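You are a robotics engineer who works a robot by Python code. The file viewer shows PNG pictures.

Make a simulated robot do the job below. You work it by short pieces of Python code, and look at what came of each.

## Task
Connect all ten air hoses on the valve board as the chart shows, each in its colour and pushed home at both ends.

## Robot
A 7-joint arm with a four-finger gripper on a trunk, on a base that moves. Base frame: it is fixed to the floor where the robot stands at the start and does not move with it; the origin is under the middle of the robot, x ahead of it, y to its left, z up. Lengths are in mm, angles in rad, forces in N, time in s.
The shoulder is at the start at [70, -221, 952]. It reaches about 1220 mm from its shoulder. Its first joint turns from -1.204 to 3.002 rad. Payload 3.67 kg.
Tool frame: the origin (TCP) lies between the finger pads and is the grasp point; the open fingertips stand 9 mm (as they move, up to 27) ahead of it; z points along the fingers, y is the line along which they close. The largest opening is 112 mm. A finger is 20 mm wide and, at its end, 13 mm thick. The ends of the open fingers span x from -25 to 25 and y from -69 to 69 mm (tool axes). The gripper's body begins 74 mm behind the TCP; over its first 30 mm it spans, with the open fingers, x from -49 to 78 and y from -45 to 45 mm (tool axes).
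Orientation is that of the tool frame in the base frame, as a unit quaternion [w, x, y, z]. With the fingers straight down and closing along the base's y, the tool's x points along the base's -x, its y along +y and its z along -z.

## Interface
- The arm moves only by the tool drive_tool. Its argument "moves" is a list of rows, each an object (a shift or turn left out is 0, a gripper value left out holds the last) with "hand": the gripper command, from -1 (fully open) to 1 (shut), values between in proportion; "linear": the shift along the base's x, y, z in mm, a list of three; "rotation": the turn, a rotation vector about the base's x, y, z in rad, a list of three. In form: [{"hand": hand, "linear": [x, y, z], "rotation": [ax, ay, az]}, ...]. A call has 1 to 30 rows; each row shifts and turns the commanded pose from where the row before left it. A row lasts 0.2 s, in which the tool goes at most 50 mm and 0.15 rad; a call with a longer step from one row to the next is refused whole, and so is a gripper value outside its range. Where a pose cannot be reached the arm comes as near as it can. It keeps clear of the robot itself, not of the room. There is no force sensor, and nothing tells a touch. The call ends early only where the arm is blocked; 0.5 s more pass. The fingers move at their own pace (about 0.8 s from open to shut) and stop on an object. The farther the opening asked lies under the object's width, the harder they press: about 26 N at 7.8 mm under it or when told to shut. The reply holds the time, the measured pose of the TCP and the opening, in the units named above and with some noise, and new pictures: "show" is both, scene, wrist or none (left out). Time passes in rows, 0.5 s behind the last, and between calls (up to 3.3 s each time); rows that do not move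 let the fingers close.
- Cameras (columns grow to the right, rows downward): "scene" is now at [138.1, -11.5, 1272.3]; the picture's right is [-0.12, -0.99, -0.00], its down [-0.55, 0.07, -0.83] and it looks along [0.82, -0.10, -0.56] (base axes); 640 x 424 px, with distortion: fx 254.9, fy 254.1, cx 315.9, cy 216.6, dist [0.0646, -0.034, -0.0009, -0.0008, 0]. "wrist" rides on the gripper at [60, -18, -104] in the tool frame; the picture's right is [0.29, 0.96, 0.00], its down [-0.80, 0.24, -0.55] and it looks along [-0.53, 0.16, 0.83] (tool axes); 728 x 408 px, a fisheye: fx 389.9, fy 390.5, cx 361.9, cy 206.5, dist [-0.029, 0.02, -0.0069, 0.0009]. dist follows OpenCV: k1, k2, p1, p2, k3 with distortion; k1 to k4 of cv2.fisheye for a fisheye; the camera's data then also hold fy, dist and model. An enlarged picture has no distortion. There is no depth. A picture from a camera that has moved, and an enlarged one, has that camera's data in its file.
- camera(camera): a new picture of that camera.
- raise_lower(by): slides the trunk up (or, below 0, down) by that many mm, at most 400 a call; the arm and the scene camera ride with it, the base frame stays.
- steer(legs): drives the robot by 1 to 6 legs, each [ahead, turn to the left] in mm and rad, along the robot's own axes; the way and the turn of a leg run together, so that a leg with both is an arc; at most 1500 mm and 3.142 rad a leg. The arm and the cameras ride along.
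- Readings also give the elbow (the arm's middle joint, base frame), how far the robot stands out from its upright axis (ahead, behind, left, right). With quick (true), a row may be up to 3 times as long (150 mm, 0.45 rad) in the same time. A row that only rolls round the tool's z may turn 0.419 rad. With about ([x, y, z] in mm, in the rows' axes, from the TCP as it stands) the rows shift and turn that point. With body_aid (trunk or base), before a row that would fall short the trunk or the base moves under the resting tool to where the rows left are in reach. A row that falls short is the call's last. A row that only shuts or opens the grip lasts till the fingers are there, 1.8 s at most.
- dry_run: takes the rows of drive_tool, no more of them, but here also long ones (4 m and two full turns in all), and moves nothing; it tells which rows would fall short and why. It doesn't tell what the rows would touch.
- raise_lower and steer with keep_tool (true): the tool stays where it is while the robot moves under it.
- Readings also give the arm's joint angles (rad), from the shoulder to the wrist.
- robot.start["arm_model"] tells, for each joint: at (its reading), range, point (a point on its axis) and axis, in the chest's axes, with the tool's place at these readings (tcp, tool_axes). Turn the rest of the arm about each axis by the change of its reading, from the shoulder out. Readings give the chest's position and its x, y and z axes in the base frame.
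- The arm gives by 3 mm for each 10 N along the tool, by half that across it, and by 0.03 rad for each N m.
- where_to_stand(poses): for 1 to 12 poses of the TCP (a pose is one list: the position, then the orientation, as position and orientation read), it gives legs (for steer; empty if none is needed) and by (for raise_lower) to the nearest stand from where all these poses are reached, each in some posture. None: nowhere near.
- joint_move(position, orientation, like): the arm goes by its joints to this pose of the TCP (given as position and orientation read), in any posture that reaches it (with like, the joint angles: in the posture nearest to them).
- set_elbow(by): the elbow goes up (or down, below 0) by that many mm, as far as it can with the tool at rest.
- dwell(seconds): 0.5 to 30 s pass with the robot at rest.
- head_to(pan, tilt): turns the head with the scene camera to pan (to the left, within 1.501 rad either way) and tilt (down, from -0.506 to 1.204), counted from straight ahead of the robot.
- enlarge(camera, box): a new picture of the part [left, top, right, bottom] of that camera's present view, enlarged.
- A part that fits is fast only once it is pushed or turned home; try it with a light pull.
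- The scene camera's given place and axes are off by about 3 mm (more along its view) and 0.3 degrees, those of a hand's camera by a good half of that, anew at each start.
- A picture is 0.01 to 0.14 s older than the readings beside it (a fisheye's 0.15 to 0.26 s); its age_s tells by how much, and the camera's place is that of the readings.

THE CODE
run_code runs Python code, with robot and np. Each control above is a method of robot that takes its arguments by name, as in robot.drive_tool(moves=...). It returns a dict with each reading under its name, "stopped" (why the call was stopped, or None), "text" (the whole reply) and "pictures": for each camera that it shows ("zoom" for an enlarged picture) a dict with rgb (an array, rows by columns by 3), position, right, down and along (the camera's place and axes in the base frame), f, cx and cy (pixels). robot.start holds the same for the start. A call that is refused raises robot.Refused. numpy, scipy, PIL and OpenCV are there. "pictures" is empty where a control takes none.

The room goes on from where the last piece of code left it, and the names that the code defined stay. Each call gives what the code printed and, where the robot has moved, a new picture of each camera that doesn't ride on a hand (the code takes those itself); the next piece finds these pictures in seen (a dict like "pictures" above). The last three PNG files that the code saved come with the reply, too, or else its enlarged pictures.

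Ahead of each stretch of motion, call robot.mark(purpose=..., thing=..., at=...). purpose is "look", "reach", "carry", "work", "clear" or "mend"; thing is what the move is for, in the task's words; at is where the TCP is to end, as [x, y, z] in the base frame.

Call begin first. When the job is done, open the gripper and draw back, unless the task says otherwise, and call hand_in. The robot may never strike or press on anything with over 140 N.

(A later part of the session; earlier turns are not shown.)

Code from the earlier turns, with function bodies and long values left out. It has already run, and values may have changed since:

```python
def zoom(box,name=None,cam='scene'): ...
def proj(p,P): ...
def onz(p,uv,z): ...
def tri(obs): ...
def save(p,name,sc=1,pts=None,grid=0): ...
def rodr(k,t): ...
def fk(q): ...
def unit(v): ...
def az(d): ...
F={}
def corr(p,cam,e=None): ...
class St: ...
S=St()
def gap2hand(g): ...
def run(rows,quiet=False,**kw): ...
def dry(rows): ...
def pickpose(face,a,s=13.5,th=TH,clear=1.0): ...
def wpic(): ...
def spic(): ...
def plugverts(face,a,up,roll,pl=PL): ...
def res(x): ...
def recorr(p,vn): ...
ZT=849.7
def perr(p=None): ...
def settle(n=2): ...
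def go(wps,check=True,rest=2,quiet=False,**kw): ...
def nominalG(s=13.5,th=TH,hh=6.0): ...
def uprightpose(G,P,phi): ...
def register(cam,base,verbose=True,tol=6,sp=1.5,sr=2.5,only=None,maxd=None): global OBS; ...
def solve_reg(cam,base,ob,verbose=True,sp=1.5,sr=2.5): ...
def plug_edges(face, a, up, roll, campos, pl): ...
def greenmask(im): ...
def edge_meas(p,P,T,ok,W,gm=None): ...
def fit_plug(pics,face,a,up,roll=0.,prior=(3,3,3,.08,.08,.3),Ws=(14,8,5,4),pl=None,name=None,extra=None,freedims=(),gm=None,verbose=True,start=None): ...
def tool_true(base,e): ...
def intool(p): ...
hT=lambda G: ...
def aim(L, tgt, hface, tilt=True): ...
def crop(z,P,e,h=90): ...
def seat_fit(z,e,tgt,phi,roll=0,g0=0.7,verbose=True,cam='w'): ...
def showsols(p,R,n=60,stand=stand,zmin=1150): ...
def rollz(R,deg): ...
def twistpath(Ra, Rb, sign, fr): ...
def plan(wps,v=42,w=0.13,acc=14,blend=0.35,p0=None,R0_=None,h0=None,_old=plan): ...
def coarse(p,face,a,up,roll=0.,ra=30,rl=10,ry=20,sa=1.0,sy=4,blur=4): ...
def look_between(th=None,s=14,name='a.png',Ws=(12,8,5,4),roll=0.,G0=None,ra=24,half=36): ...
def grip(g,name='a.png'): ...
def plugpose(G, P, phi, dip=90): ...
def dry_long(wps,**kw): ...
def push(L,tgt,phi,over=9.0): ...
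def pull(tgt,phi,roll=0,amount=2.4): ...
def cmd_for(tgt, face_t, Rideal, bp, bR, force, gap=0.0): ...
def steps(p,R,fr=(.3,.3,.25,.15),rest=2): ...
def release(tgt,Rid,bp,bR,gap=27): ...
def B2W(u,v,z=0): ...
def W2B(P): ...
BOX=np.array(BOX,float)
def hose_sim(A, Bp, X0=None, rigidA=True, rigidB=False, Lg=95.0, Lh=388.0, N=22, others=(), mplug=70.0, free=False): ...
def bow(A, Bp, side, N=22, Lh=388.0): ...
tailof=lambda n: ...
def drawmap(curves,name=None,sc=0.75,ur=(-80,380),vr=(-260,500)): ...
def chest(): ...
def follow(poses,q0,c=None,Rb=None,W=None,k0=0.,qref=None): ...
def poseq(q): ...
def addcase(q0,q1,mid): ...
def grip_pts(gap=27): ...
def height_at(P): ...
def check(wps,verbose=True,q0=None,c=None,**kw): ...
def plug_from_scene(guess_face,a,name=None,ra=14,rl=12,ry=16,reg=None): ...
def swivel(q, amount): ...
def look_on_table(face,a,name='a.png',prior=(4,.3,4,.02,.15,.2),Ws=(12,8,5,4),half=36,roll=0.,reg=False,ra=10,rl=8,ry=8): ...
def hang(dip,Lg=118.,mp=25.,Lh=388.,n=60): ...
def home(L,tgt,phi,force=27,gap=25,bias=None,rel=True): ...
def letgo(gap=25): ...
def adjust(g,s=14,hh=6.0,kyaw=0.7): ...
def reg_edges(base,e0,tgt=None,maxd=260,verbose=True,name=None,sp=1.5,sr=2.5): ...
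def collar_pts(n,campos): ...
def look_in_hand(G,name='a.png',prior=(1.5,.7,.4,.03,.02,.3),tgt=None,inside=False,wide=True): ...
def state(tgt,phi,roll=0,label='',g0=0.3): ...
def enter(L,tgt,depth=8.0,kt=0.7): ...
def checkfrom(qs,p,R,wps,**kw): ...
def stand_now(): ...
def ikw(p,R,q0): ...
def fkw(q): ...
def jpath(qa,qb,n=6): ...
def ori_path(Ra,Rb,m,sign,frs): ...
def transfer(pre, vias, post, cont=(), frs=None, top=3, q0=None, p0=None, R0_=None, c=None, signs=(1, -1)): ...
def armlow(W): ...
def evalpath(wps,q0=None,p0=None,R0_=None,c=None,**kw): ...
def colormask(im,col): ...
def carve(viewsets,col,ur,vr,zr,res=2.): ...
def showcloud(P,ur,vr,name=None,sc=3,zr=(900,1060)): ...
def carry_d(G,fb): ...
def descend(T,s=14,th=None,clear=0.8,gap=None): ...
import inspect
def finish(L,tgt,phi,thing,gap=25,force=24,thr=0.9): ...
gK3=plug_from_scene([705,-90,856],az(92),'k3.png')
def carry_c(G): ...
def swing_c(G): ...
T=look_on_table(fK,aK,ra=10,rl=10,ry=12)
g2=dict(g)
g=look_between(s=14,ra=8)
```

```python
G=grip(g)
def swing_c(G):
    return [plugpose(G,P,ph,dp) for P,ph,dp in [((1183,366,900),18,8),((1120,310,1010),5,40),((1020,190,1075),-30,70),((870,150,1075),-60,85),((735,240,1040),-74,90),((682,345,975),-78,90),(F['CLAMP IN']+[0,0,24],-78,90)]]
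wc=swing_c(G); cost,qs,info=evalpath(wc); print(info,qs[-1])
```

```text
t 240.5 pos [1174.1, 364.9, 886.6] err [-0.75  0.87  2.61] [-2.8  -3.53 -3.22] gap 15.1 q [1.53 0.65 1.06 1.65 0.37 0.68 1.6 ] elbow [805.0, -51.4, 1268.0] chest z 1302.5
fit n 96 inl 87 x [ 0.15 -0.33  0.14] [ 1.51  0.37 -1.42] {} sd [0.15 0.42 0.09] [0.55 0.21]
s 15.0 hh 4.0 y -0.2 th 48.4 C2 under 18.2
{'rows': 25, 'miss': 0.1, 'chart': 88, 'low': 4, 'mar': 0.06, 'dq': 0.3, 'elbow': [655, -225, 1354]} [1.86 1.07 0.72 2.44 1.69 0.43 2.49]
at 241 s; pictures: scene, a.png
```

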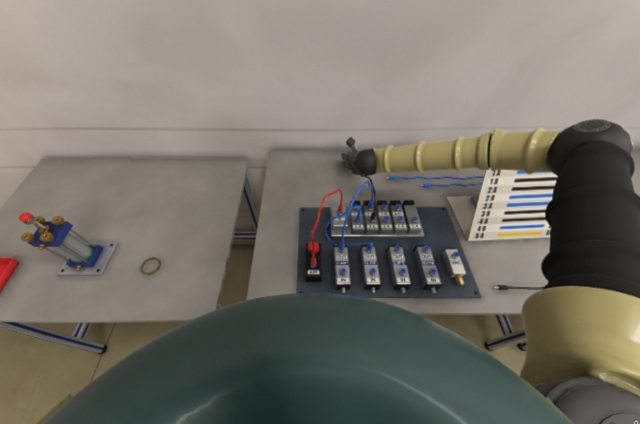

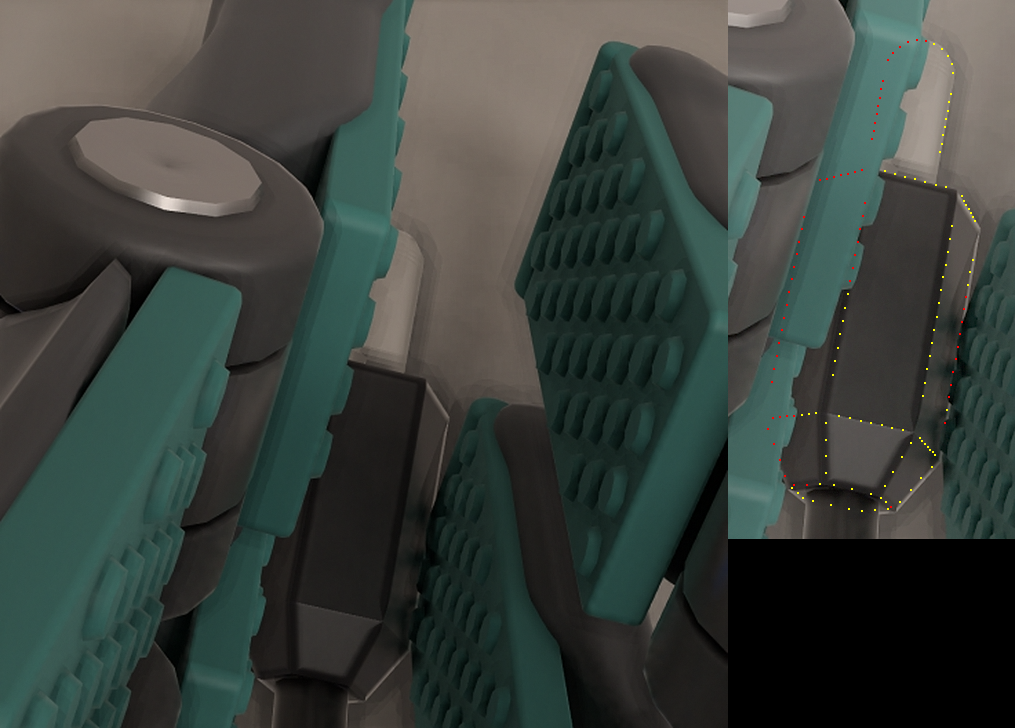

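```python
robot.mark(purpose='carry',thing='black hose plug to CLAMP IN',at=plugpose(G,F['CLAMP IN'],282)[0].tolist())
go(wc,v=42,w=0.12,acc=12)
L=look_in_hand(G,tgt='CLAMP IN',prior=(1.5,1.2,.5,.05,.03,.3)); z=zoom([260,130,420,290],'z.png')
```

```text
t 247.6 pos [681.9, 334.2, 956.9] err [-0.25  0.09  2.54] [ 0.94 -2.55  1.97] gap 15.1 q [1.84 1.08 0.75 2.43 1.68 0.45 2.49] elbow [652.8, -227.3, 1353.9] chest z 1308.3
edges ['CLAMP IN 24/29', 'CLAMP OUT 27/30'] e [-0.83 -1.35  1.17 -0.06  0.77 -1.02]
fit n 83 inl 78 x [0.02 0.28 0.07] [-0.15  0.22 -0.6 ] {} sd [0.17 0.5  0.11] [0.64 0.23]
holes 0 tool-cmd [-0.45  0.68  2.8 ] [ 2.41 -3.32  5.7 ] | tilt [-0.06  0.24] th 48.5
tip - hole [-0.64  0.47 14.63] face above collar 26.83
at 252 s; pictures: scene, a.png, z.png
```

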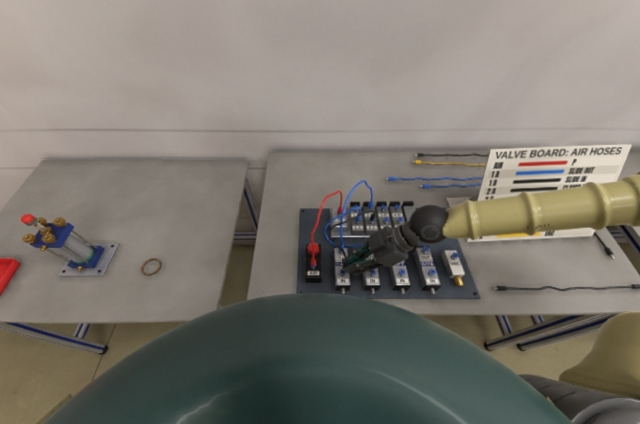

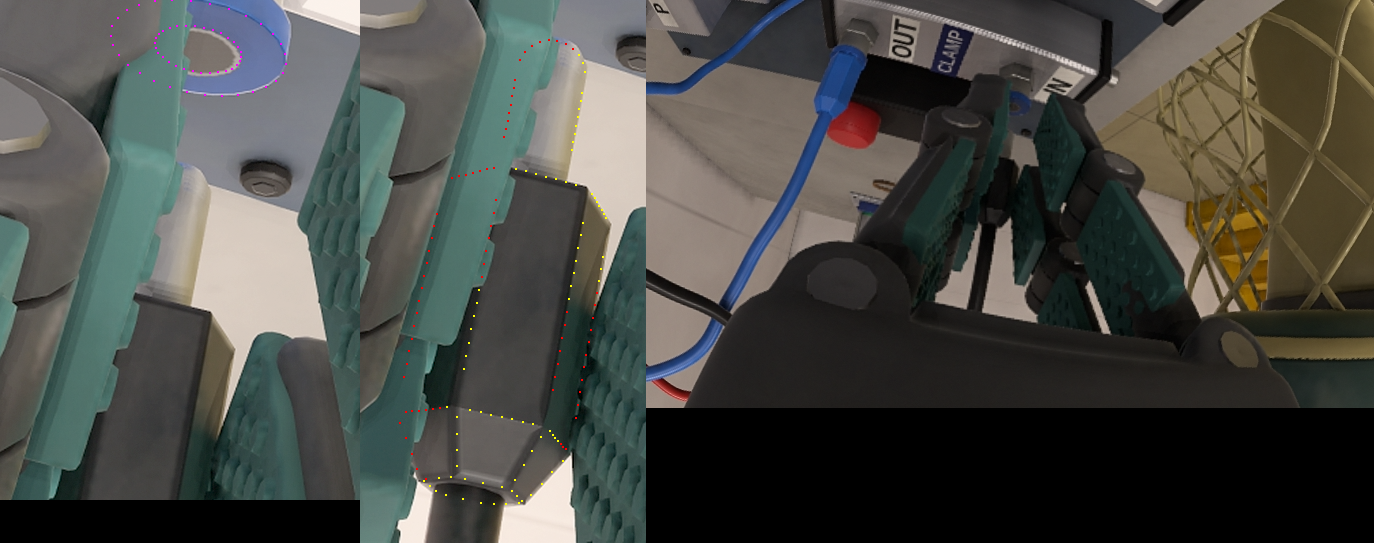

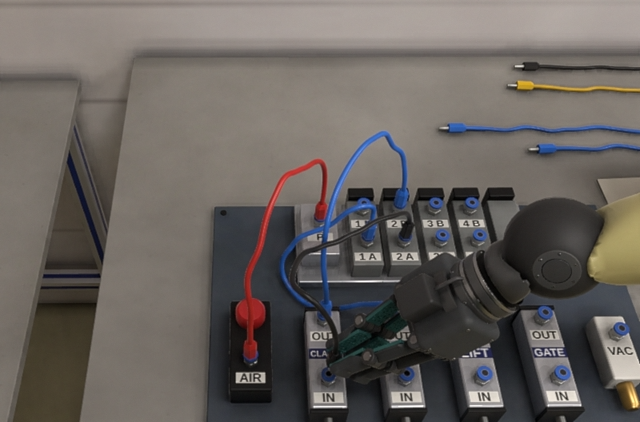

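```python
G=dict(L['g']); robot.mark(purpose='work',thing='black hose plug into CLAMP IN',at=(S.p+[.6,-.5,-27]).tolist())
enter(L,'CLAMP IN'); L=look_in_hand(G,tgt='CLAMP IN',inside=True)
```

```text
t 254.3 pos [683.0, 335.3, 939.4] err [0.21 1.65 3.87] [ 9.96 -2.61  4.43] gap 15.1 q [1.8  1.06 0.73 2.41 1.66 0.41 2.48] elbow [661.7, -221.8, 1344.4] chest z 1308.4
edges ['CLAMP IN 23/24', 'CLAMP OUT 26/29', 'SLIDE IN 50/58'] e [-0.83 -1.02  0.49 -1.24 -1.65  0.66]
fit n 79 inl 70 x [ 0.02 -0.03 -0.07] [-0.62 -0.06  0.1 ] {} sd [0.16 0.43 0.09] [0.64 0.25]
holes 1 tool-cmd [-0.83  1.25  4.67] [ 9.17 -3.45  5.1 ] | tilt [-0.12  1.24] th 49.1
tip - hole [-0.32  1.06 -2.12] face above collar 10.07
at 254 s; pictures: scene, a.png
```

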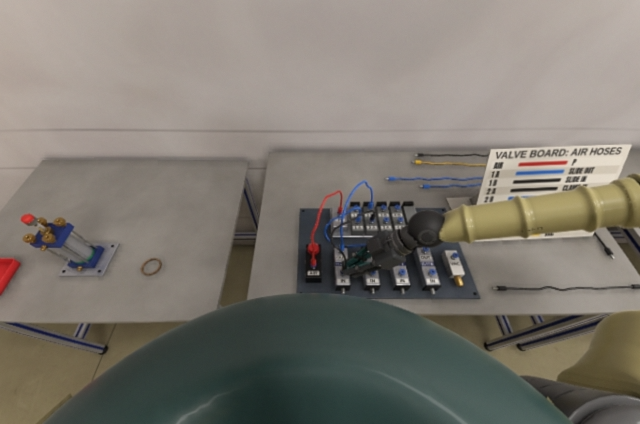

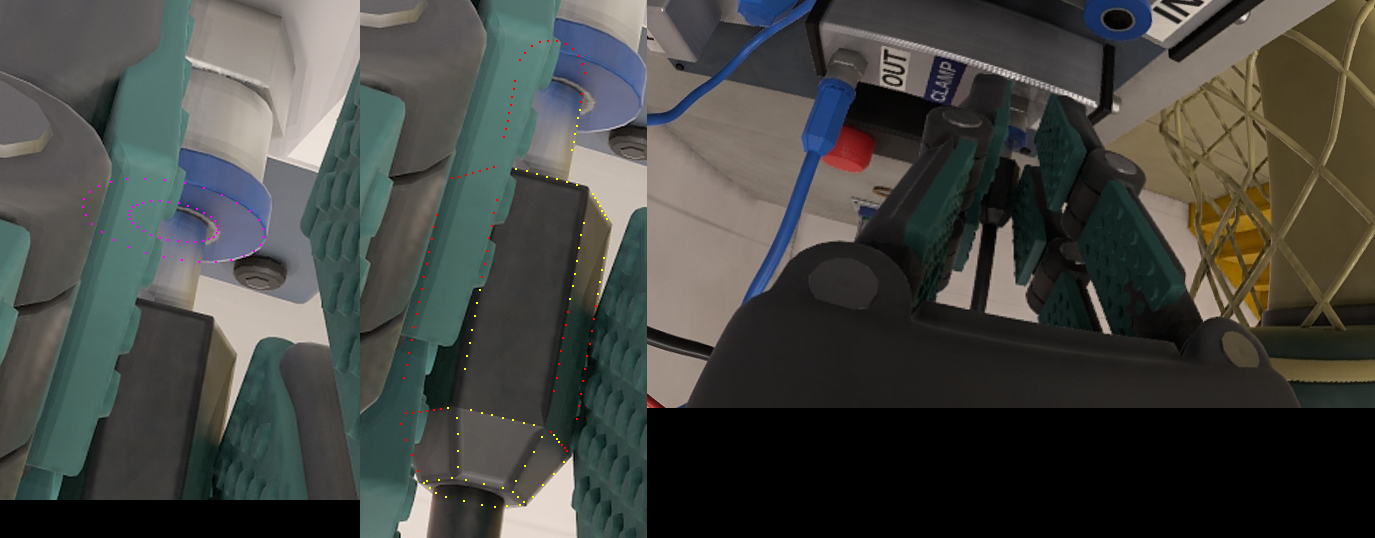

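```python
finish(L,'CLAMP IN',282,'black hose plug in CLAMP IN',gap=25); z=zoom([260,130,420,290],'z.png')
```

```text
t 255.8 pos [683.2, 336.2, 929.0] err [0.78 1.04 8.09] [22.85  0.23 -0.42] gap 15.1 q [1.79 1.04 0.72 2.4  1.61 0.39 2.52] elbow [669.3, -215.6, 1343.9] chest z 1308.1
push gap -0.16 inl 73 tool-cmd [-0.58  0.36  8.63] rot [24.58  0.27  1.  ] face in tool [-11.49  -0.22  33.99]
t 256.9 pos [681.6, 335.6, 928.1] err [-1.1   1.51  3.16] [-0.03  0.27  7.49] gap 25.0 q [1.79 1.04 0.72 2.4  1.63 0.4  2.5 ] elbow [669.8, -213.5, 1340.4] chest z 1308.6
released gap -0.09 inl 103 tool-cmd [-0.64  0.66  2.83] rot [2.09 1.68 8.83] face in tool [-13.63  -0.37  33.29]
at 257 s; pictures: scene, a.png, z.png
```

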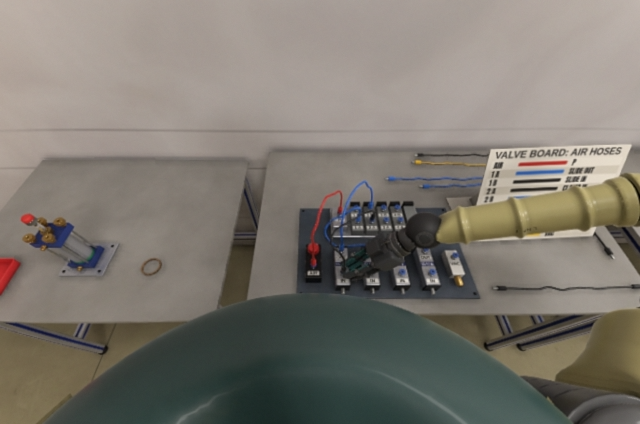

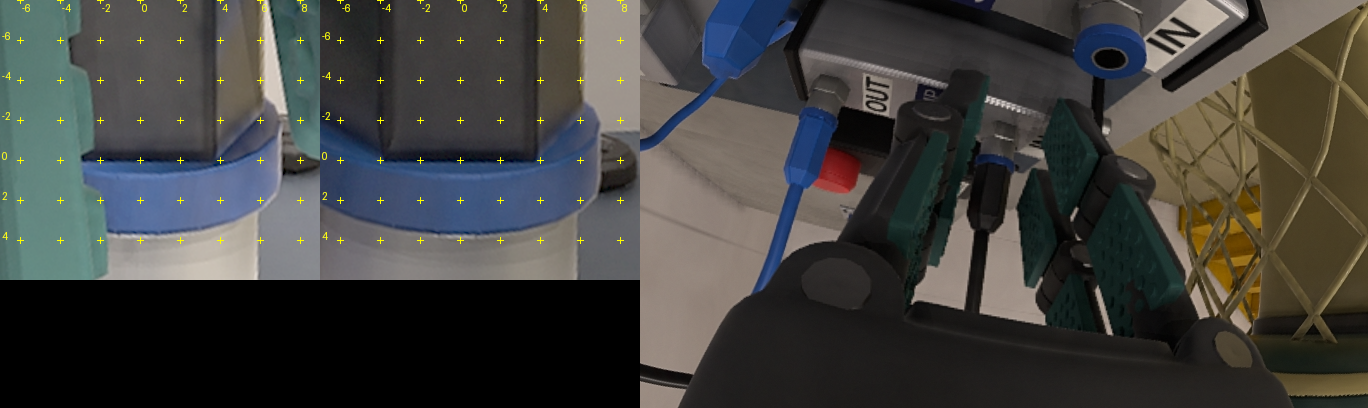

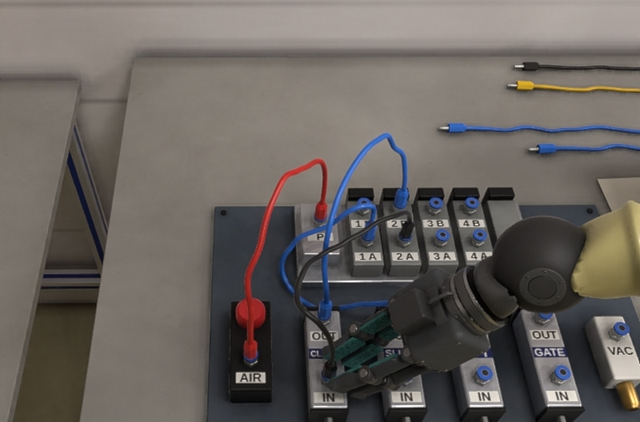

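```python
c_,Rb=chest(); print(BOX)
G63=nominalG(14,63,6)
q=np.array([2.31,0.2,0.19,2.45,0.34,0.73,-0.43])
for sgn in(1,-1):
    qq=q.copy()
    for ph in np.arange(186.5,186.5+sgn*300,sgn*10):
        qq=follow([plugpose(G63,F['1B'],ph)],qq)[-1]
        if round(ph-186.5)%30==0:
            p,R=plugpose(G63,F['1B'],ph); x,Rq,pts,_=fk(qq); W=pts@Rb.T+c_; print(round(ph%360),qq.round(2),round(np.linalg.norm(Rb@x+c_-p),1),W[3].round())
s=spic(); es=register('scene',s,verbose=False); cs=corr(s,'s',es)
for px in [(268,150),(258,220),(248,298)]: p_=onz(cs,px,ZT); print(p_,W2B(p_))
```

```text
[[ -30.  275. -135.  395.  856.]
 [ -28.   88.  -20.   20.  894.]
 [ -28.   88.   65.  105.  894.]
 [ -28.   88.  150.  190.  894.]
 [ -28.   88.  235.  275.  894.]
 [ 147.  250.   -8.   30.  902.]
 [ 147.  250.   38.   76.  902.]
 [ 147.  250.   84.  122.  902.]
 [ 147.  250.  130.  168.  902.]
 [ 147.  250.  176.  214.  902.]
 [ 250.  268.   -5.   27.  908.]
 [ 250.  268.   41.   73.  908.]
 [ 250.  268.   87.  119.  908.]
 [ 250.  268.  133.  165.  908.]
 [ 250.  268.  179.  211.  908.]
 [ 170.  245.  230.  275.  902.]
 [ -10.  100.  319.  363.  898.]
 [  62.   92.  326.  356.  915.]
 [  15.   75. -101.  -69.  888.]]
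186 [ 2.26  0.07  0.23  2.28  0.48  0.54 -0.45] 0.1 [ 767.  205. 1612.]
216 [ 2.26  0.25  0.18  2.26  0.04  0.37 -0.71] 0.1 [ 767.  112. 1602.]
246 [ 2.24  0.43  0.22  2.15 -0.32  0.05 -0.98] 0.1 [ 759.   23. 1574.]
276 [ 2.15  0.59  0.38  2.   -0.55 -0.36 -1.29] 0.1 [ 756.  -47. 1519.]
306 [ 2.03  0.62  0.56  1.84 -0.64 -0.73 -1.68] 0.1 [ 774.  -53. 1472.]
336 [ 1.95  0.55  0.66  1.72 -0.71 -1.01 -2.06] 0.1 [ 801.  -14. 1450.]
6 [ 1.91  0.45  0.71  1.66 -0.84 -1.19 -2.41] 0.1 [ 822.   37. 1443.]
36 [ 1.91  0.36  0.73  1.68 -1.   -1.28 -2.73] 0.1 [ 833.   82. 1448.]
66 [ 1.92  0.31  0.75  1.77 -1.23 -1.31 -3.  ] 0.1 [ 836.  106. 1456.]
96 [ 1.91  0.34  0.81  1.91 -1.52 -1.34 -3.  ] 0.4 [ 835.   94. 1450.]
186 [ 2.26  0.07  0.23  2.28  0.48  0.54 -0.45] 0.1 [ 767.  205. 1612.]
156 [ 2.28 -0.11  0.26  2.21  1.01  0.53 -0.27] 0.1 [ 748.  303. 1617.]
126 [ 2.27 -0.19  0.29  2.08  1.68  0.57 -0.37] 0.1 [ 742.  342. 1607.]
96 [ 2.2  -0.11  0.34  1.92  2.08  0.78 -0.32] 0.1 [ 771.  306. 1583.]
66 [ 2.14 -0.04  0.35  1.77  2.37  0.93 -0.14] 0.1 [ 793.  272. 1559.]
36 [2.1  0.04 0.32 1.68 2.61 1.   0.09] 0.1 [ 807.  233. 1542.]
6 [2.1  0.12 0.28 1.66 2.83 0.97 0.35] 0.1 [ 811.  188. 1538.]
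336 [2.09 0.3  0.34 1.72 2.86 0.86 0.75] 0.1 [ 806.   95. 1529.]
306 [2.12 0.46 0.35 1.84 2.86 0.64 1.17] 0.1 [ 784.   19. 1527.]
276 [2.18 0.52 0.31 2.   2.86 0.32 1.61] 0.1 [ 762.  -15. 1541.]
[1241.88  718.19  849.7 ] [603.47 540.13 849.7 ]
[866.74 673.07 849.7 ] [225.64 538.28 849.7 ]
[590.74 634.68 849.7 ] [-52.95 531.76 849.7 ]
at 257 s; pictures: 1223_zoom.png, 1224_zoom.png, 1225_zoom.png
```

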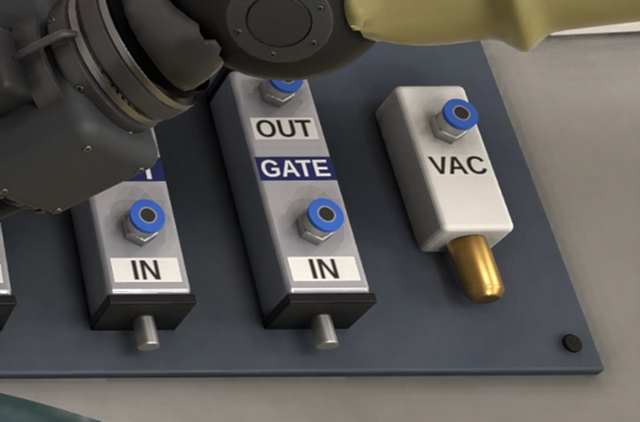

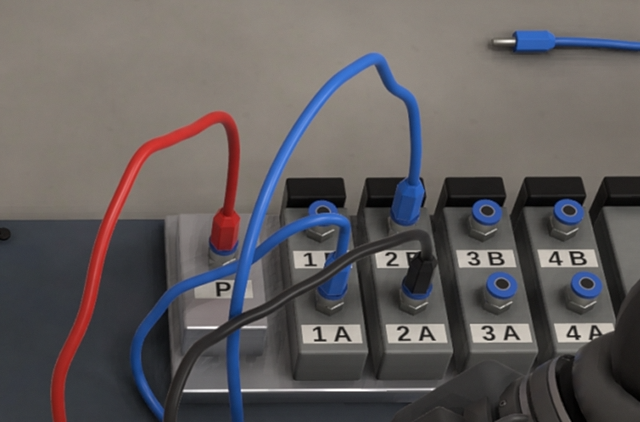

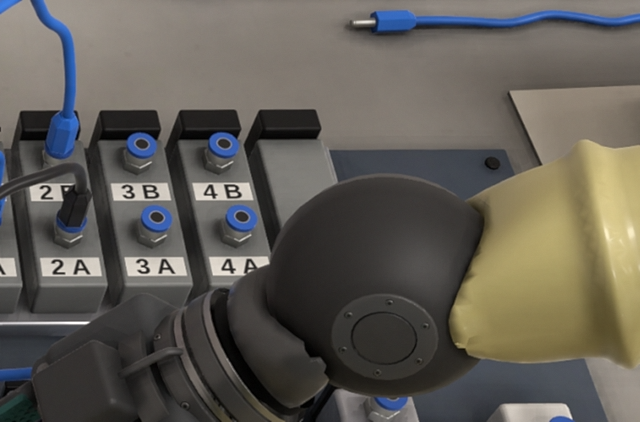

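```python
def plugpose2(G,P,phi,tau,dip):
    # as plugpose, but the plug's tail tilts towards azimuth tau
    p,R=uprightpose(G,[0,0,0],phi); Rr=rodr(az(tau-90),-np.radians(90-dip))@R
    return np.array(P,float)-Rr@G['face'],Rr
TH=62; Gn=nominalG(14,TH,6); fK,aK=gK3['face'],gK3['a']; pp,Rp=pickpose(fK,aK,s=14,th=TH)
print(np.abs(plugpose2(Gn,(0,0,0),96,276,30)[1]-plugpose(Gn,(0,0,0),96,30)[1]).max())
def carry_b(G):
    return [plugpose2(G,*x) for x in [((699,-80,905),96,276,6),((720,0,1080),94,274,36),((790,130,1225),90,280,55),((900,255,1250),80,305,58),((985,305,1225),70,333,60)]]
def down_b(G):
    return [plugpose2(G,*x) for x in [((990,308,1130),69,335,66),((968,318,1050),68,337,76),((925,330,990),68,338,86),(F['1B']+[3,0,40],68,338,90),(F['1B']+[0,0,24],68,338,90)]]
cont=[[(pp,Rp)]+carry_b(Gn)+down_b(Gn)]
pre=[(S.p-S.R[:,2]*55,S.R),(S.p-S.R[:,2]*100,S.R)]
wps=transfer(pre,[(700,100,1040)],[(pp+[0,10,100],Rp),(pp+[0,0,50],Rp)],cont=cont,top=5)
cost,qs,info=evalpath(wps); c2,q2,i2=evalpath(cont[0],qs[-1],wps[-1][0],wps[-1][1]); print(qs[::3].round(2)); print(q2[::3].round(2),q2[-1])
```

```text
0.0
70 -1 None [ 2.4   2.1   0.61  1.79  2.22  1.6  -1.71] {'rows': 27, 'miss': 0.1, 'chart': 168, 'low': 62, 'mar': 0.09, 'dq': 0.2, 'elbow': [247, -280, 1108]} [{'rows': 27, 'miss': 0.1, 'chart': 149, 'low': 75, 'mar': 0.13, 'dq': 0.15, 'elbow': [831, 105, 1470]}]
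71 -1 [ 0.04  0.87 -0.5 ] [ 2.47  2.16  0.6   1.79  2.17  1.67 -1.67] {'rows': 27, 'miss': 0.1, 'chart': 168, 'low': 62, 'mar': 0.08, 'dq': 0.21, 'elbow': [245, -265, 1076]} [{'rows': 27, 'miss': 0.1, 'chart': 149, 'low': 75, 'mar': 0.16, 'dq': 0.15, 'elbow': [827, 125, 1490]}]
72 -1 [ 0.17  0.91 -0.38] [ 2.53  2.21  0.61  1.79  2.13  1.72 -1.64] {'rows': 27, 'miss': 0.1, 'chart': 168, 'low': 62, 'mar': 0.07, 'dq': 0.22, 'elbow': [245, -252, 1051]} [{'rows': 27, 'miss': 0.1, 'chart': 149, 'low': 75, 'mar': 0.18, 'dq': 0.15, 'elbow': [823, 142, 1505]}]
75 -1 [-0.24  0.84 -0.49] [ 2.29  2.03  0.62  1.79  2.29  1.53 -1.77] {'rows': 27, 'miss': 0.1, 'chart': 168, 'low': 62, 'mar': 0.09, 'dq': 0.24, 'elbow': [254, -296, 1147]} [{'rows': 27, 'miss': 0.1, 'chart': 149, 'low': 75, 'mar': 0.09, 'dq': 0.15, 'elbow': [834, 84, 1446]}]
76 -1 [-0.36  0.56 -0.74] [ 2.28  2.02  0.62  1.79  2.3   1.52 -1.78] {'rows': 28, 'miss': 0.1, 'chart': 168, 'low': 62, 'mar': 0.09, 'dq': 0.18, 'elbow': [254, -298, 1150]} [{'rows': 27, 'miss': 0.1, 'chart': 149, 'low': 75, 'mar': 0.09, 'dq': 0.15, 'elbow': [835, 82, 1443]}]
[[ 1.81  1.09  0.72  2.4   1.69  0.43  2.44]
 [ 1.95  1.35  0.78  2.42  1.94  0.7   2.07]
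 [ 1.96  1.53  0.82  2.39  2.04  0.84  1.47]
 [ 1.99  1.67  0.84  2.35  2.12  0.98  0.91]
 [ 2.04  1.8   0.86  2.29  2.19  1.13  0.38]
 [ 2.1   1.89  0.82  2.2   2.23  1.24 -0.16]
 [ 2.18  1.97  0.77  2.09  2.25  1.36 -0.67]
 [ 2.27  2.04  0.73  1.98  2.26  1.49 -1.17]
 [ 2.37  2.1   0.69  1.85  2.25  1.62 -1.63]]
[[ 2.41  2.1   0.57  1.77  2.21  1.59 -1.74]
 [ 2.32  2.08  0.72  1.95  2.09  1.53 -1.57]
 [ 2.29  1.95  0.94  2.23  1.92  1.55 -1.15]
 [ 2.35  1.62  1.01  2.3   1.95  1.57 -0.78]
 [ 2.36  1.21  1.05  2.19  2.08  1.59 -0.56]
 [ 2.24  0.83  1.05  1.87  2.27  1.65 -0.51]
 [ 2.09  0.47  0.98  1.44  2.37  1.88 -0.49]
 [ 1.99  0.41  0.9   1.48  2.23  1.71 -0.37]
 [ 1.98  0.35  0.8   1.74  2.    1.42 -0.  ]] [1.95 0.31 0.77 1.79 1.92 1.35 0.1 ]
at 257 s; pictures: none, as the robot has not moved
```

```python
robot.mark(purpose='reach',thing='black hose for 1B - SLIDE IN',at=pp.tolist())
ww=list(wps); ww[3]=(ww[3][0],ww[3][1],gap2hand(29))
go(ww,v=46,w=0.148,acc=16)
T=look_on_table(fK,aK,ra=6,rl=6,ry=6); z=zoom([260,130,420,290],'z.png')
```

```text
t 263.3 pos [701.5, -114.2, 936.6] err [-0.9   1.16  1.24] [ 1.32 -2.91 -0.72] gap 28.7 q [ 2.4   2.12  0.63  1.81  2.21  1.62 -1.69] elbow [245.8, -277.1, 1090.2] chest z 1302.4
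fit n 145 inl 111 x [ 0.7  -0.16 -0.46] [-0.08  1.63  4.15] {} sd [0.15 0.29 0.07] [0.47 0.19]
face [698.97 -87.96 856.07] az 96.4 dip -0.2 tool-cmd [-1.82  2.49  1.41] [ 0.28 -4.48 -1.97]
at 263 s; pictures: scene, a.png, z.png
```

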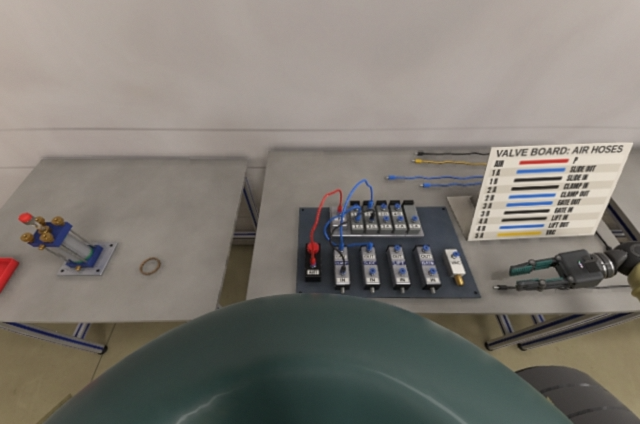

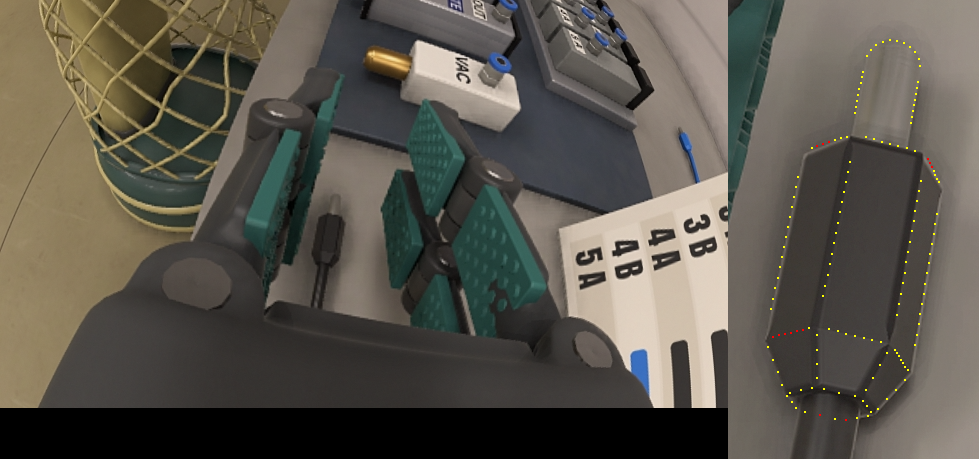

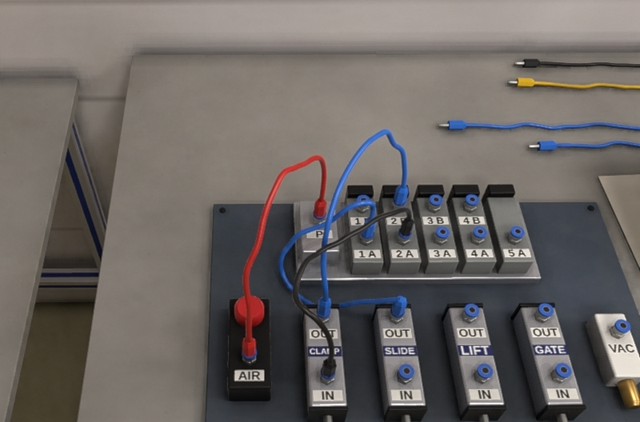

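```python
descend(T,s=14.3,clear=0.6); g=look_between(s=14,ra=5)
```

```text
t 264.7 pos [701.5, -114.5, 885.9] err [-2.2   2.02  2.35] [ 1.58 -6.9   1.02] gap 28.7 q [ 2.45  2.12  0.51  1.74  2.19  1.59 -1.77] elbow [250.5, -275.7, 1085.7] chest z 1302.3
fit n 152 inl 130 x [ 0.86 -1.38  0.78] [-0.84  0.11  3.99] {} sd [0.41 0.62 0.11] [0.53 0.19]
s 13.8  axis over C1 4.4  y 0.5  th 62.8  yaw 0.1  C2 under face 9.0  C1 z 849.7
at 265 s; pictures: scene, a.png
```

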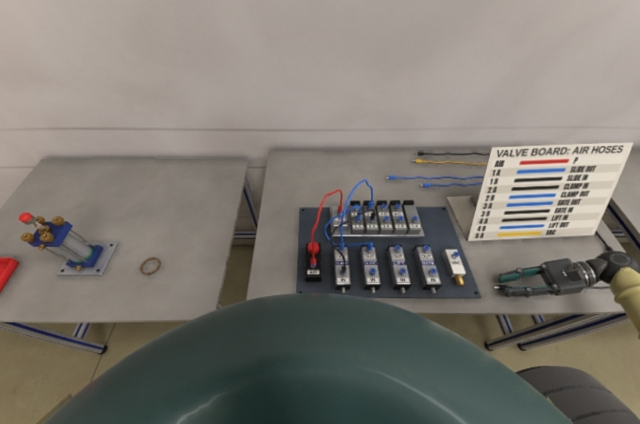

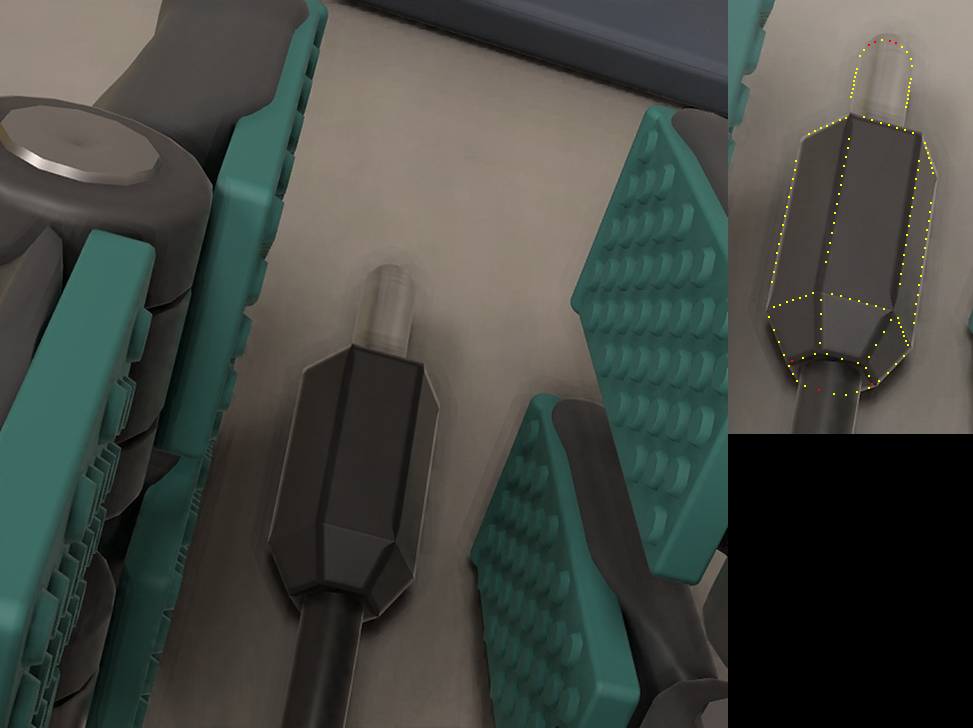

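```python
G=grip(g); G['face']=G['face']*[1,1,1]
wc=carry_b(G); cost,qs,info=evalpath(wc+down_b(G)); print(info,qs[-1])
```

```text
t 265.5 pos [701.7, -115.0, 885.8] err [-2.    1.52  2.25] [ 3.55 -7.28 -0.89] gap 15.2 q [ 2.45  2.12  0.51  1.74  2.19  1.59 -1.77] elbow [250.5, -275.7, 1085.7] chest z 1302.3
fit n 81 inl 69 x [0.01 0.35 0.12] [ 1.03  0.78 -0.28] {} sd [0.35 0.5  0.12] [0.5  0.25]
s 14.4 hh 4.7 y -0.1 th 61.8 C2 under 9.2
{'rows': 26, 'miss': 0.1, 'chart': 150, 'low': 84, 'mar': 0.13, 'dq': 0.15, 'elbow': [830, 107, 1469]} [1.96 0.31 0.77 1.8  1.92 1.35 0.12]
at 266 s; pictures: scene, a.png
```

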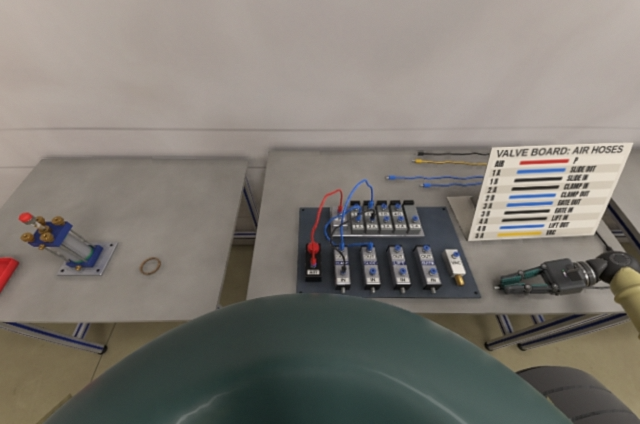

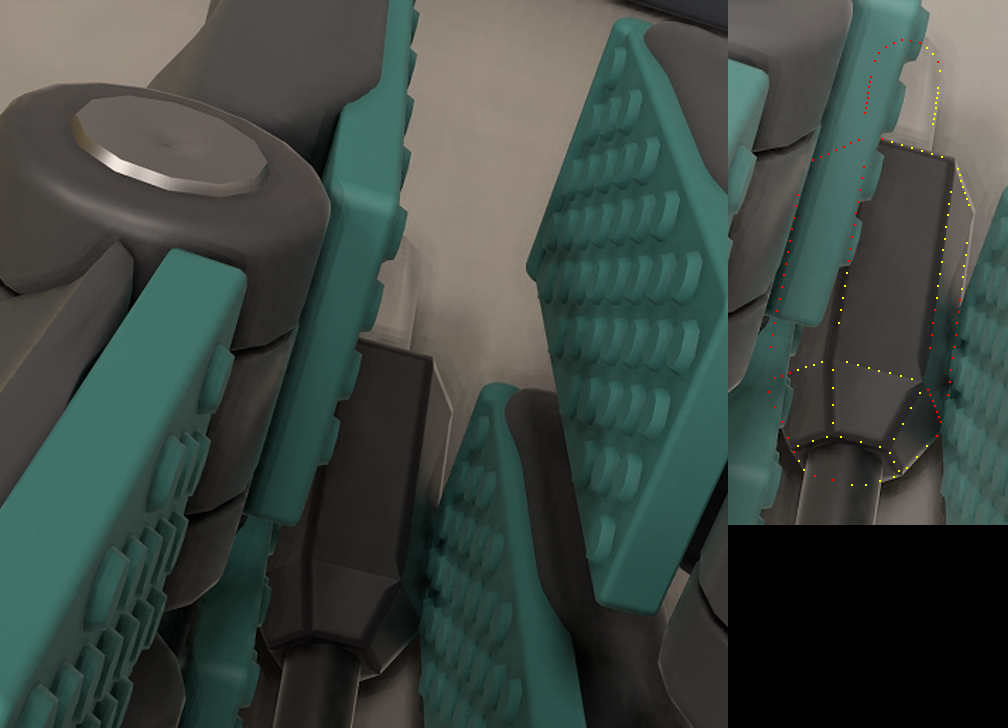

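```python
robot.mark(purpose='carry',thing='black hose plug to 1B',at=plugpose(G,F['1B'],68)[0].tolist())
go(wc,v=42,w=0.11,acc=12,rest=3)
z=zoom([280,60,520,280],'z.png'); w=wpic(); save(w,'w.png')
```

```text
t 270.6 pos [1006.3, 327.4, 1252.8] err [-0.7   0.21  3.05] [ 5.24 -2.9   8.49] gap 15.2 q [ 2.08  0.43  0.98  1.39  2.37  1.92 -0.48] elbow [796.1, 47.2, 1521.2] chest z 1301.9
at 272 s; pictures: scene, z.png, w.png
```

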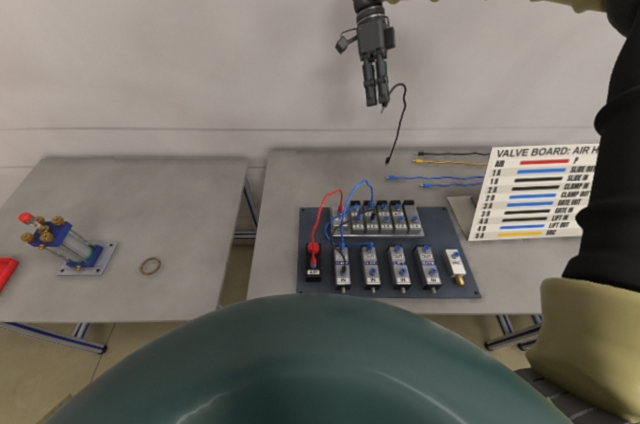

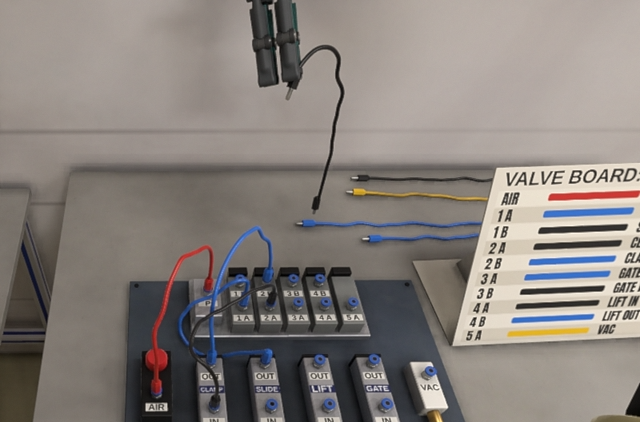

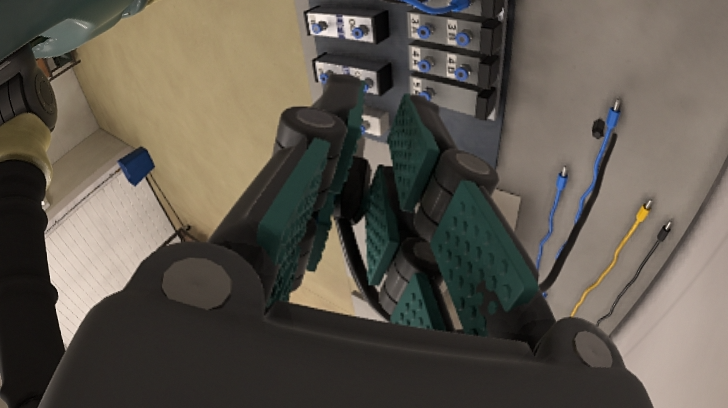

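```python
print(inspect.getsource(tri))
s=spic(); es=register('scene',s,verbose=False); cs=corr(z,'s',es); cw=corr(w,'w',register('wrist',w))
print(tri([cs,cw],[[317,203],[598,128]]))
for px in ([338,70],[342,100],[335,150]):
    print([onz(cs,px,zz).round() for zz in(1050,1120,1200,1280)])
zz=zoom([480,80,700,320],'z.png',cam='wrist')
```

```text
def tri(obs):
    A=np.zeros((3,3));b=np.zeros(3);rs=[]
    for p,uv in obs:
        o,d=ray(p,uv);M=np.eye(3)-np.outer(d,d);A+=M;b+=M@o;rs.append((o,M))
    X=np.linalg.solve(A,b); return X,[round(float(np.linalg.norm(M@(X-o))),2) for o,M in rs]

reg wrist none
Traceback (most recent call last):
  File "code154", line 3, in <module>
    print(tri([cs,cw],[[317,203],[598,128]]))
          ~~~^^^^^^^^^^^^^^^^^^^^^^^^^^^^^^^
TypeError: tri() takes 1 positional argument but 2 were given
at 278 s; pictures: 1248_zoom.png, 1249_zoom.png, 1250_zoom.png
```

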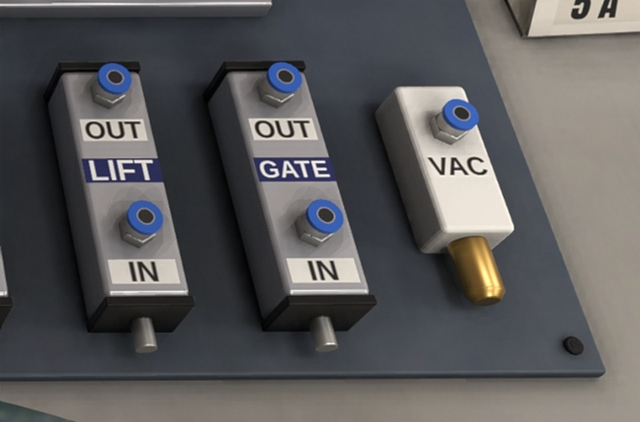

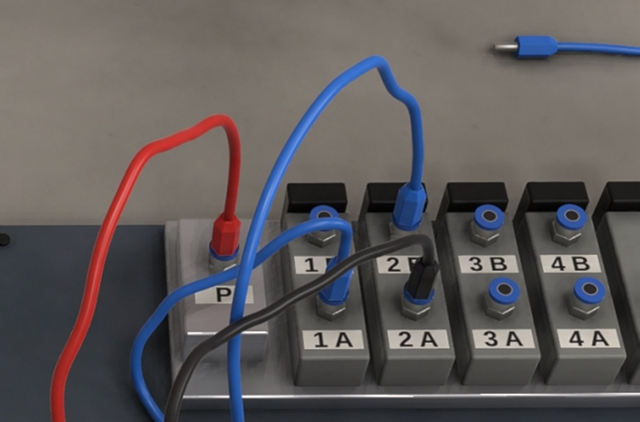

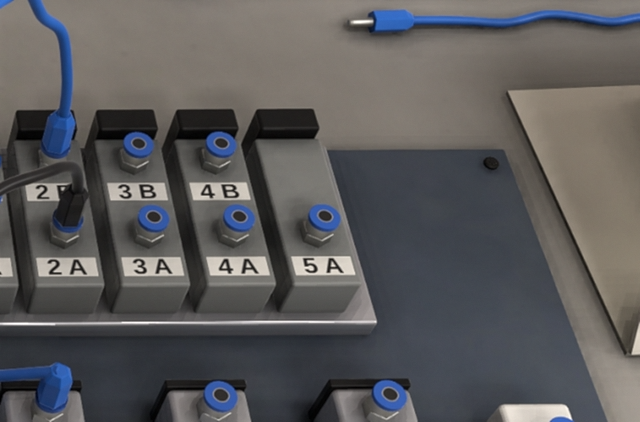

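```python
z=zoom([340,60,440,180],'z.png'); zw=zoom([480,80,700,320],'zw.png',cam='wrist'); cs=corr(z,'s',es); cw=corr(zw,'w')
```

```text
at 282 s; pictures: z.png, zw.png
```

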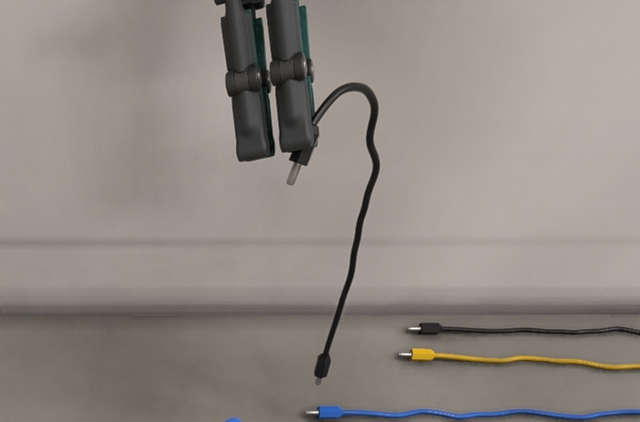

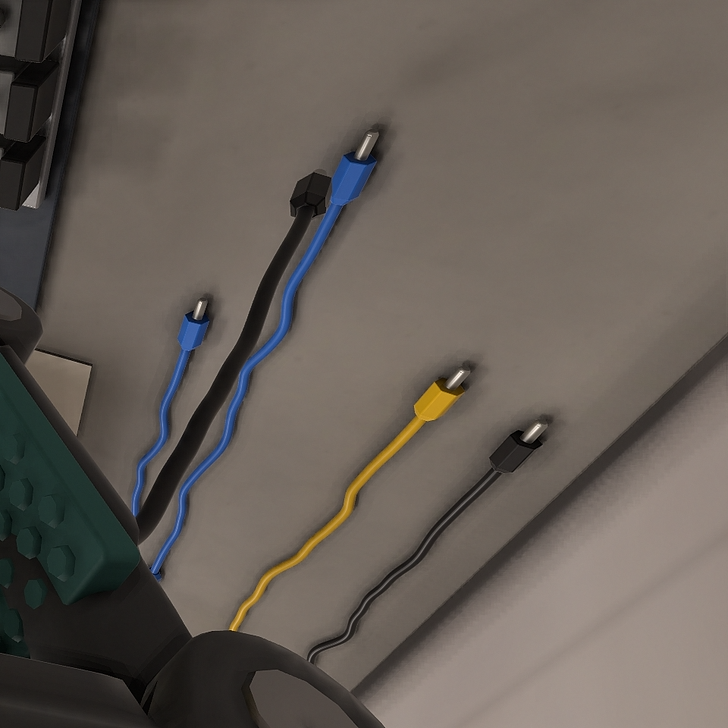

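```python
print(tri([(cs,[322,366]),(cw,[311,194])]), tri([(cs,[318,384]),(cw,[323,173])]))
print(S.p+S.R@G['face'])
```

```text
(array([1094.6 ,  217.58,  943.55]), [0.84, 0.84]) (array([1097.03,  215.14,  916.36]), [0.78, 0.78])
[ 985.  305. 1225.]
at 282 s; pictures: none, as the robot has not moved
```

```python
wc=[plugpose2(G,*x) for x in [((1003,342,1180),69,345,61),((1000,345,1110),68,347,66),((968,338,1045),68,347,76),((925,334,990),68,347,86),(F['1B']+[3,0,40],68,347,90),(F['1B']+[0,0,24],68,347,90)]]
print(evalpath(wc)[2])
go(wc,v=30,w=0.09,acc=10)
L=look_in_hand(G,tgt='1B',prior=(1.5,1.2,.5,.05,.03,.3)); z=zoom([280,110,480,280],'z.png')
```

```text
{'rows': 10, 'miss': 0.0, 'chart': 327, 'low': 136, 'mar': 0.07, 'dq': 0.13, 'elbow': [830, 110, 1473]}
t 289.5 pos [919.4, 359.9, 971.6] err [ 0.08 -0.27  1.52] [6.28 2.51 5.4 ] gap 15.2 q [2.01 0.27 0.7  1.8  1.97 1.29 0.09] elbow [825.1, 126.0, 1492.1] chest z 1302.7
edges ['CLAMP OUT 3/30', '1A 20/21', '1B 23/25', '2B 7/7', '3B 0/0', 'P 29/30'] e [0.12 0.18 1.16 2.35 0.29 0.12]
fit n 86 inl 72 x [ 0.28 -0.16 -0.07] [2.8  0.07 0.5 ] {} sd [0.33 0.52 0.1 ] [0.62 0.23]
holes 1 tool-cmd [-0.91  1.12  2.19] [6.23 2.96 6.52] | tilt [0.92 2.93] th 59.0
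tip - hole [-0.54  2.17 13.6 ] face above collar 25.79
at 296 s; pictures: scene, a.png, z.png
```

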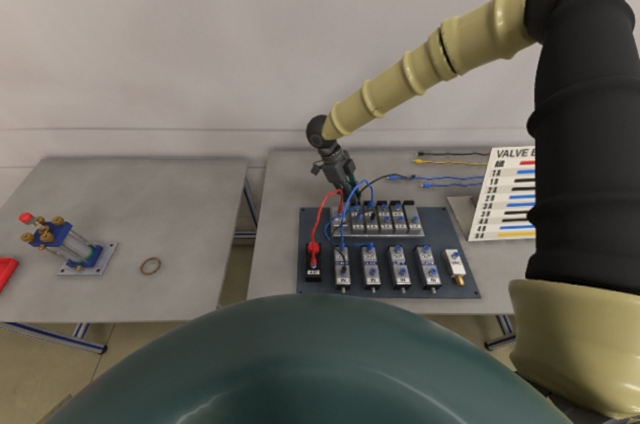

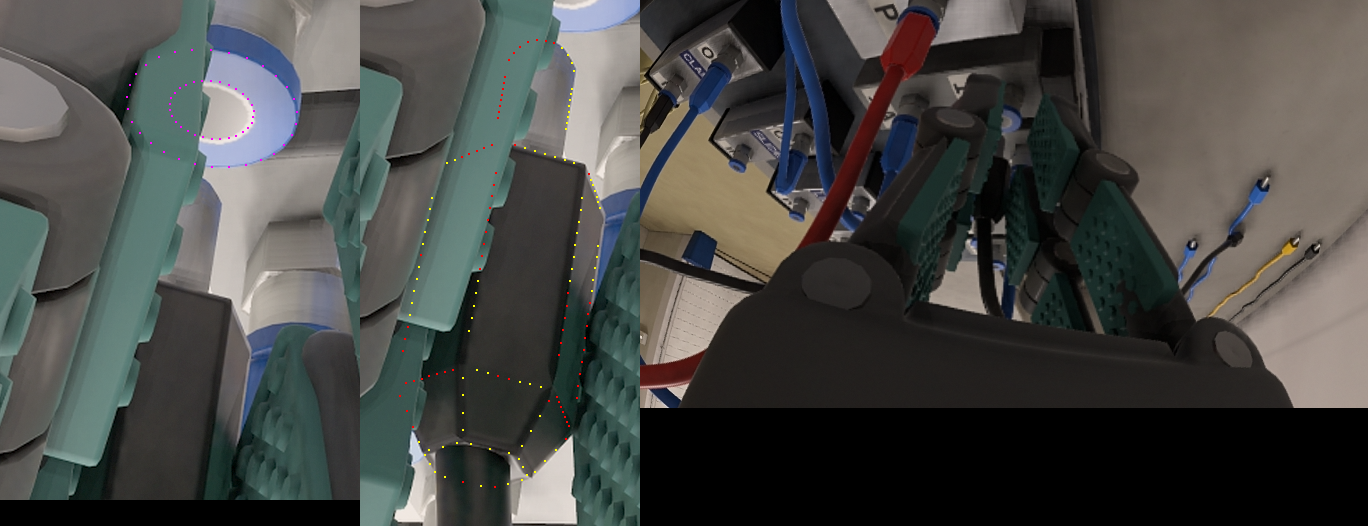

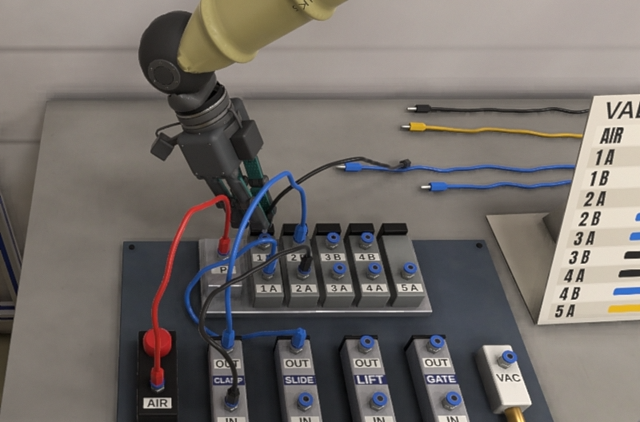

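```python
z=zoom([385,160,435,195],'z.png'); zw=zoom([520,160,700,320],'zw.png',cam='wrist'); s=spic(); es=register('scene',s,verbose=False); cs=corr(z,'s',es); cw=corr(zw,'w',L['e']); save(z,'z.png'); save(zw,'zw.png')
```

```text
at 296 s; pictures: z.png, zw.png
```

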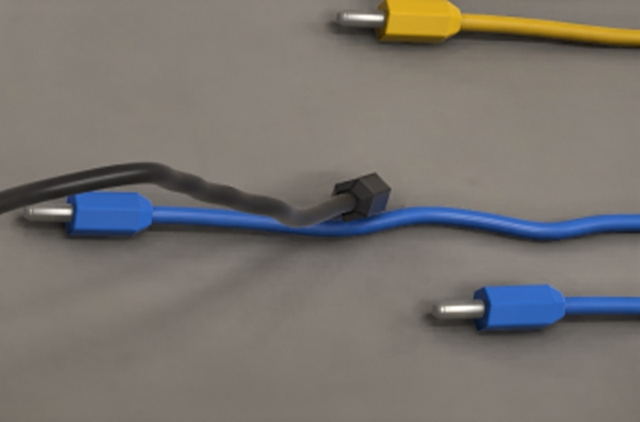

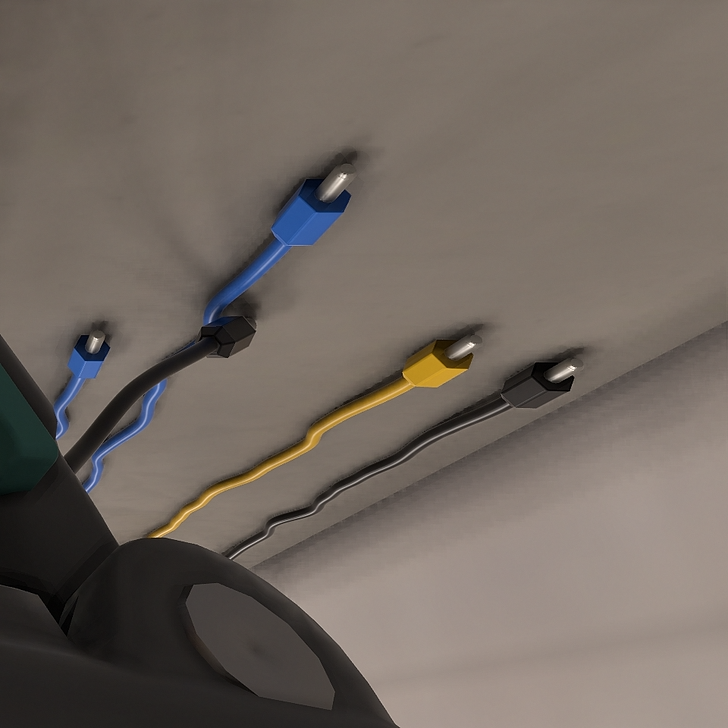

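```python
tail=tri([(cs,[348,203]),(cw,[212,345])]); print(tail)
tipb=onz(cw,[250,322],852.5); print(tipb, proj(cs,tipb), np.linalg.norm(tipb-tail[0]), unit(tipb-tail[0]))
print([onz(cs,p_,852.7).round() for p_ in ([160,215],[320,227],[430,215],[550,232])])
```

```text
(array([1116.79,  113.38,  871.09]), [0.73, 0.73])
[1142.16   98.    852.5 ] [369.49 189.3 ] 35.00876923996768 [ 0.72 -0.44 -0.53]
[array([1122.,  169.,  853.]), array([1122.,  116.,  853.]), array([1132.,   79.,  853.]), array([1129.,   41.,  853.])]
at 296 s; pictures: none, as the robot has not moved
```

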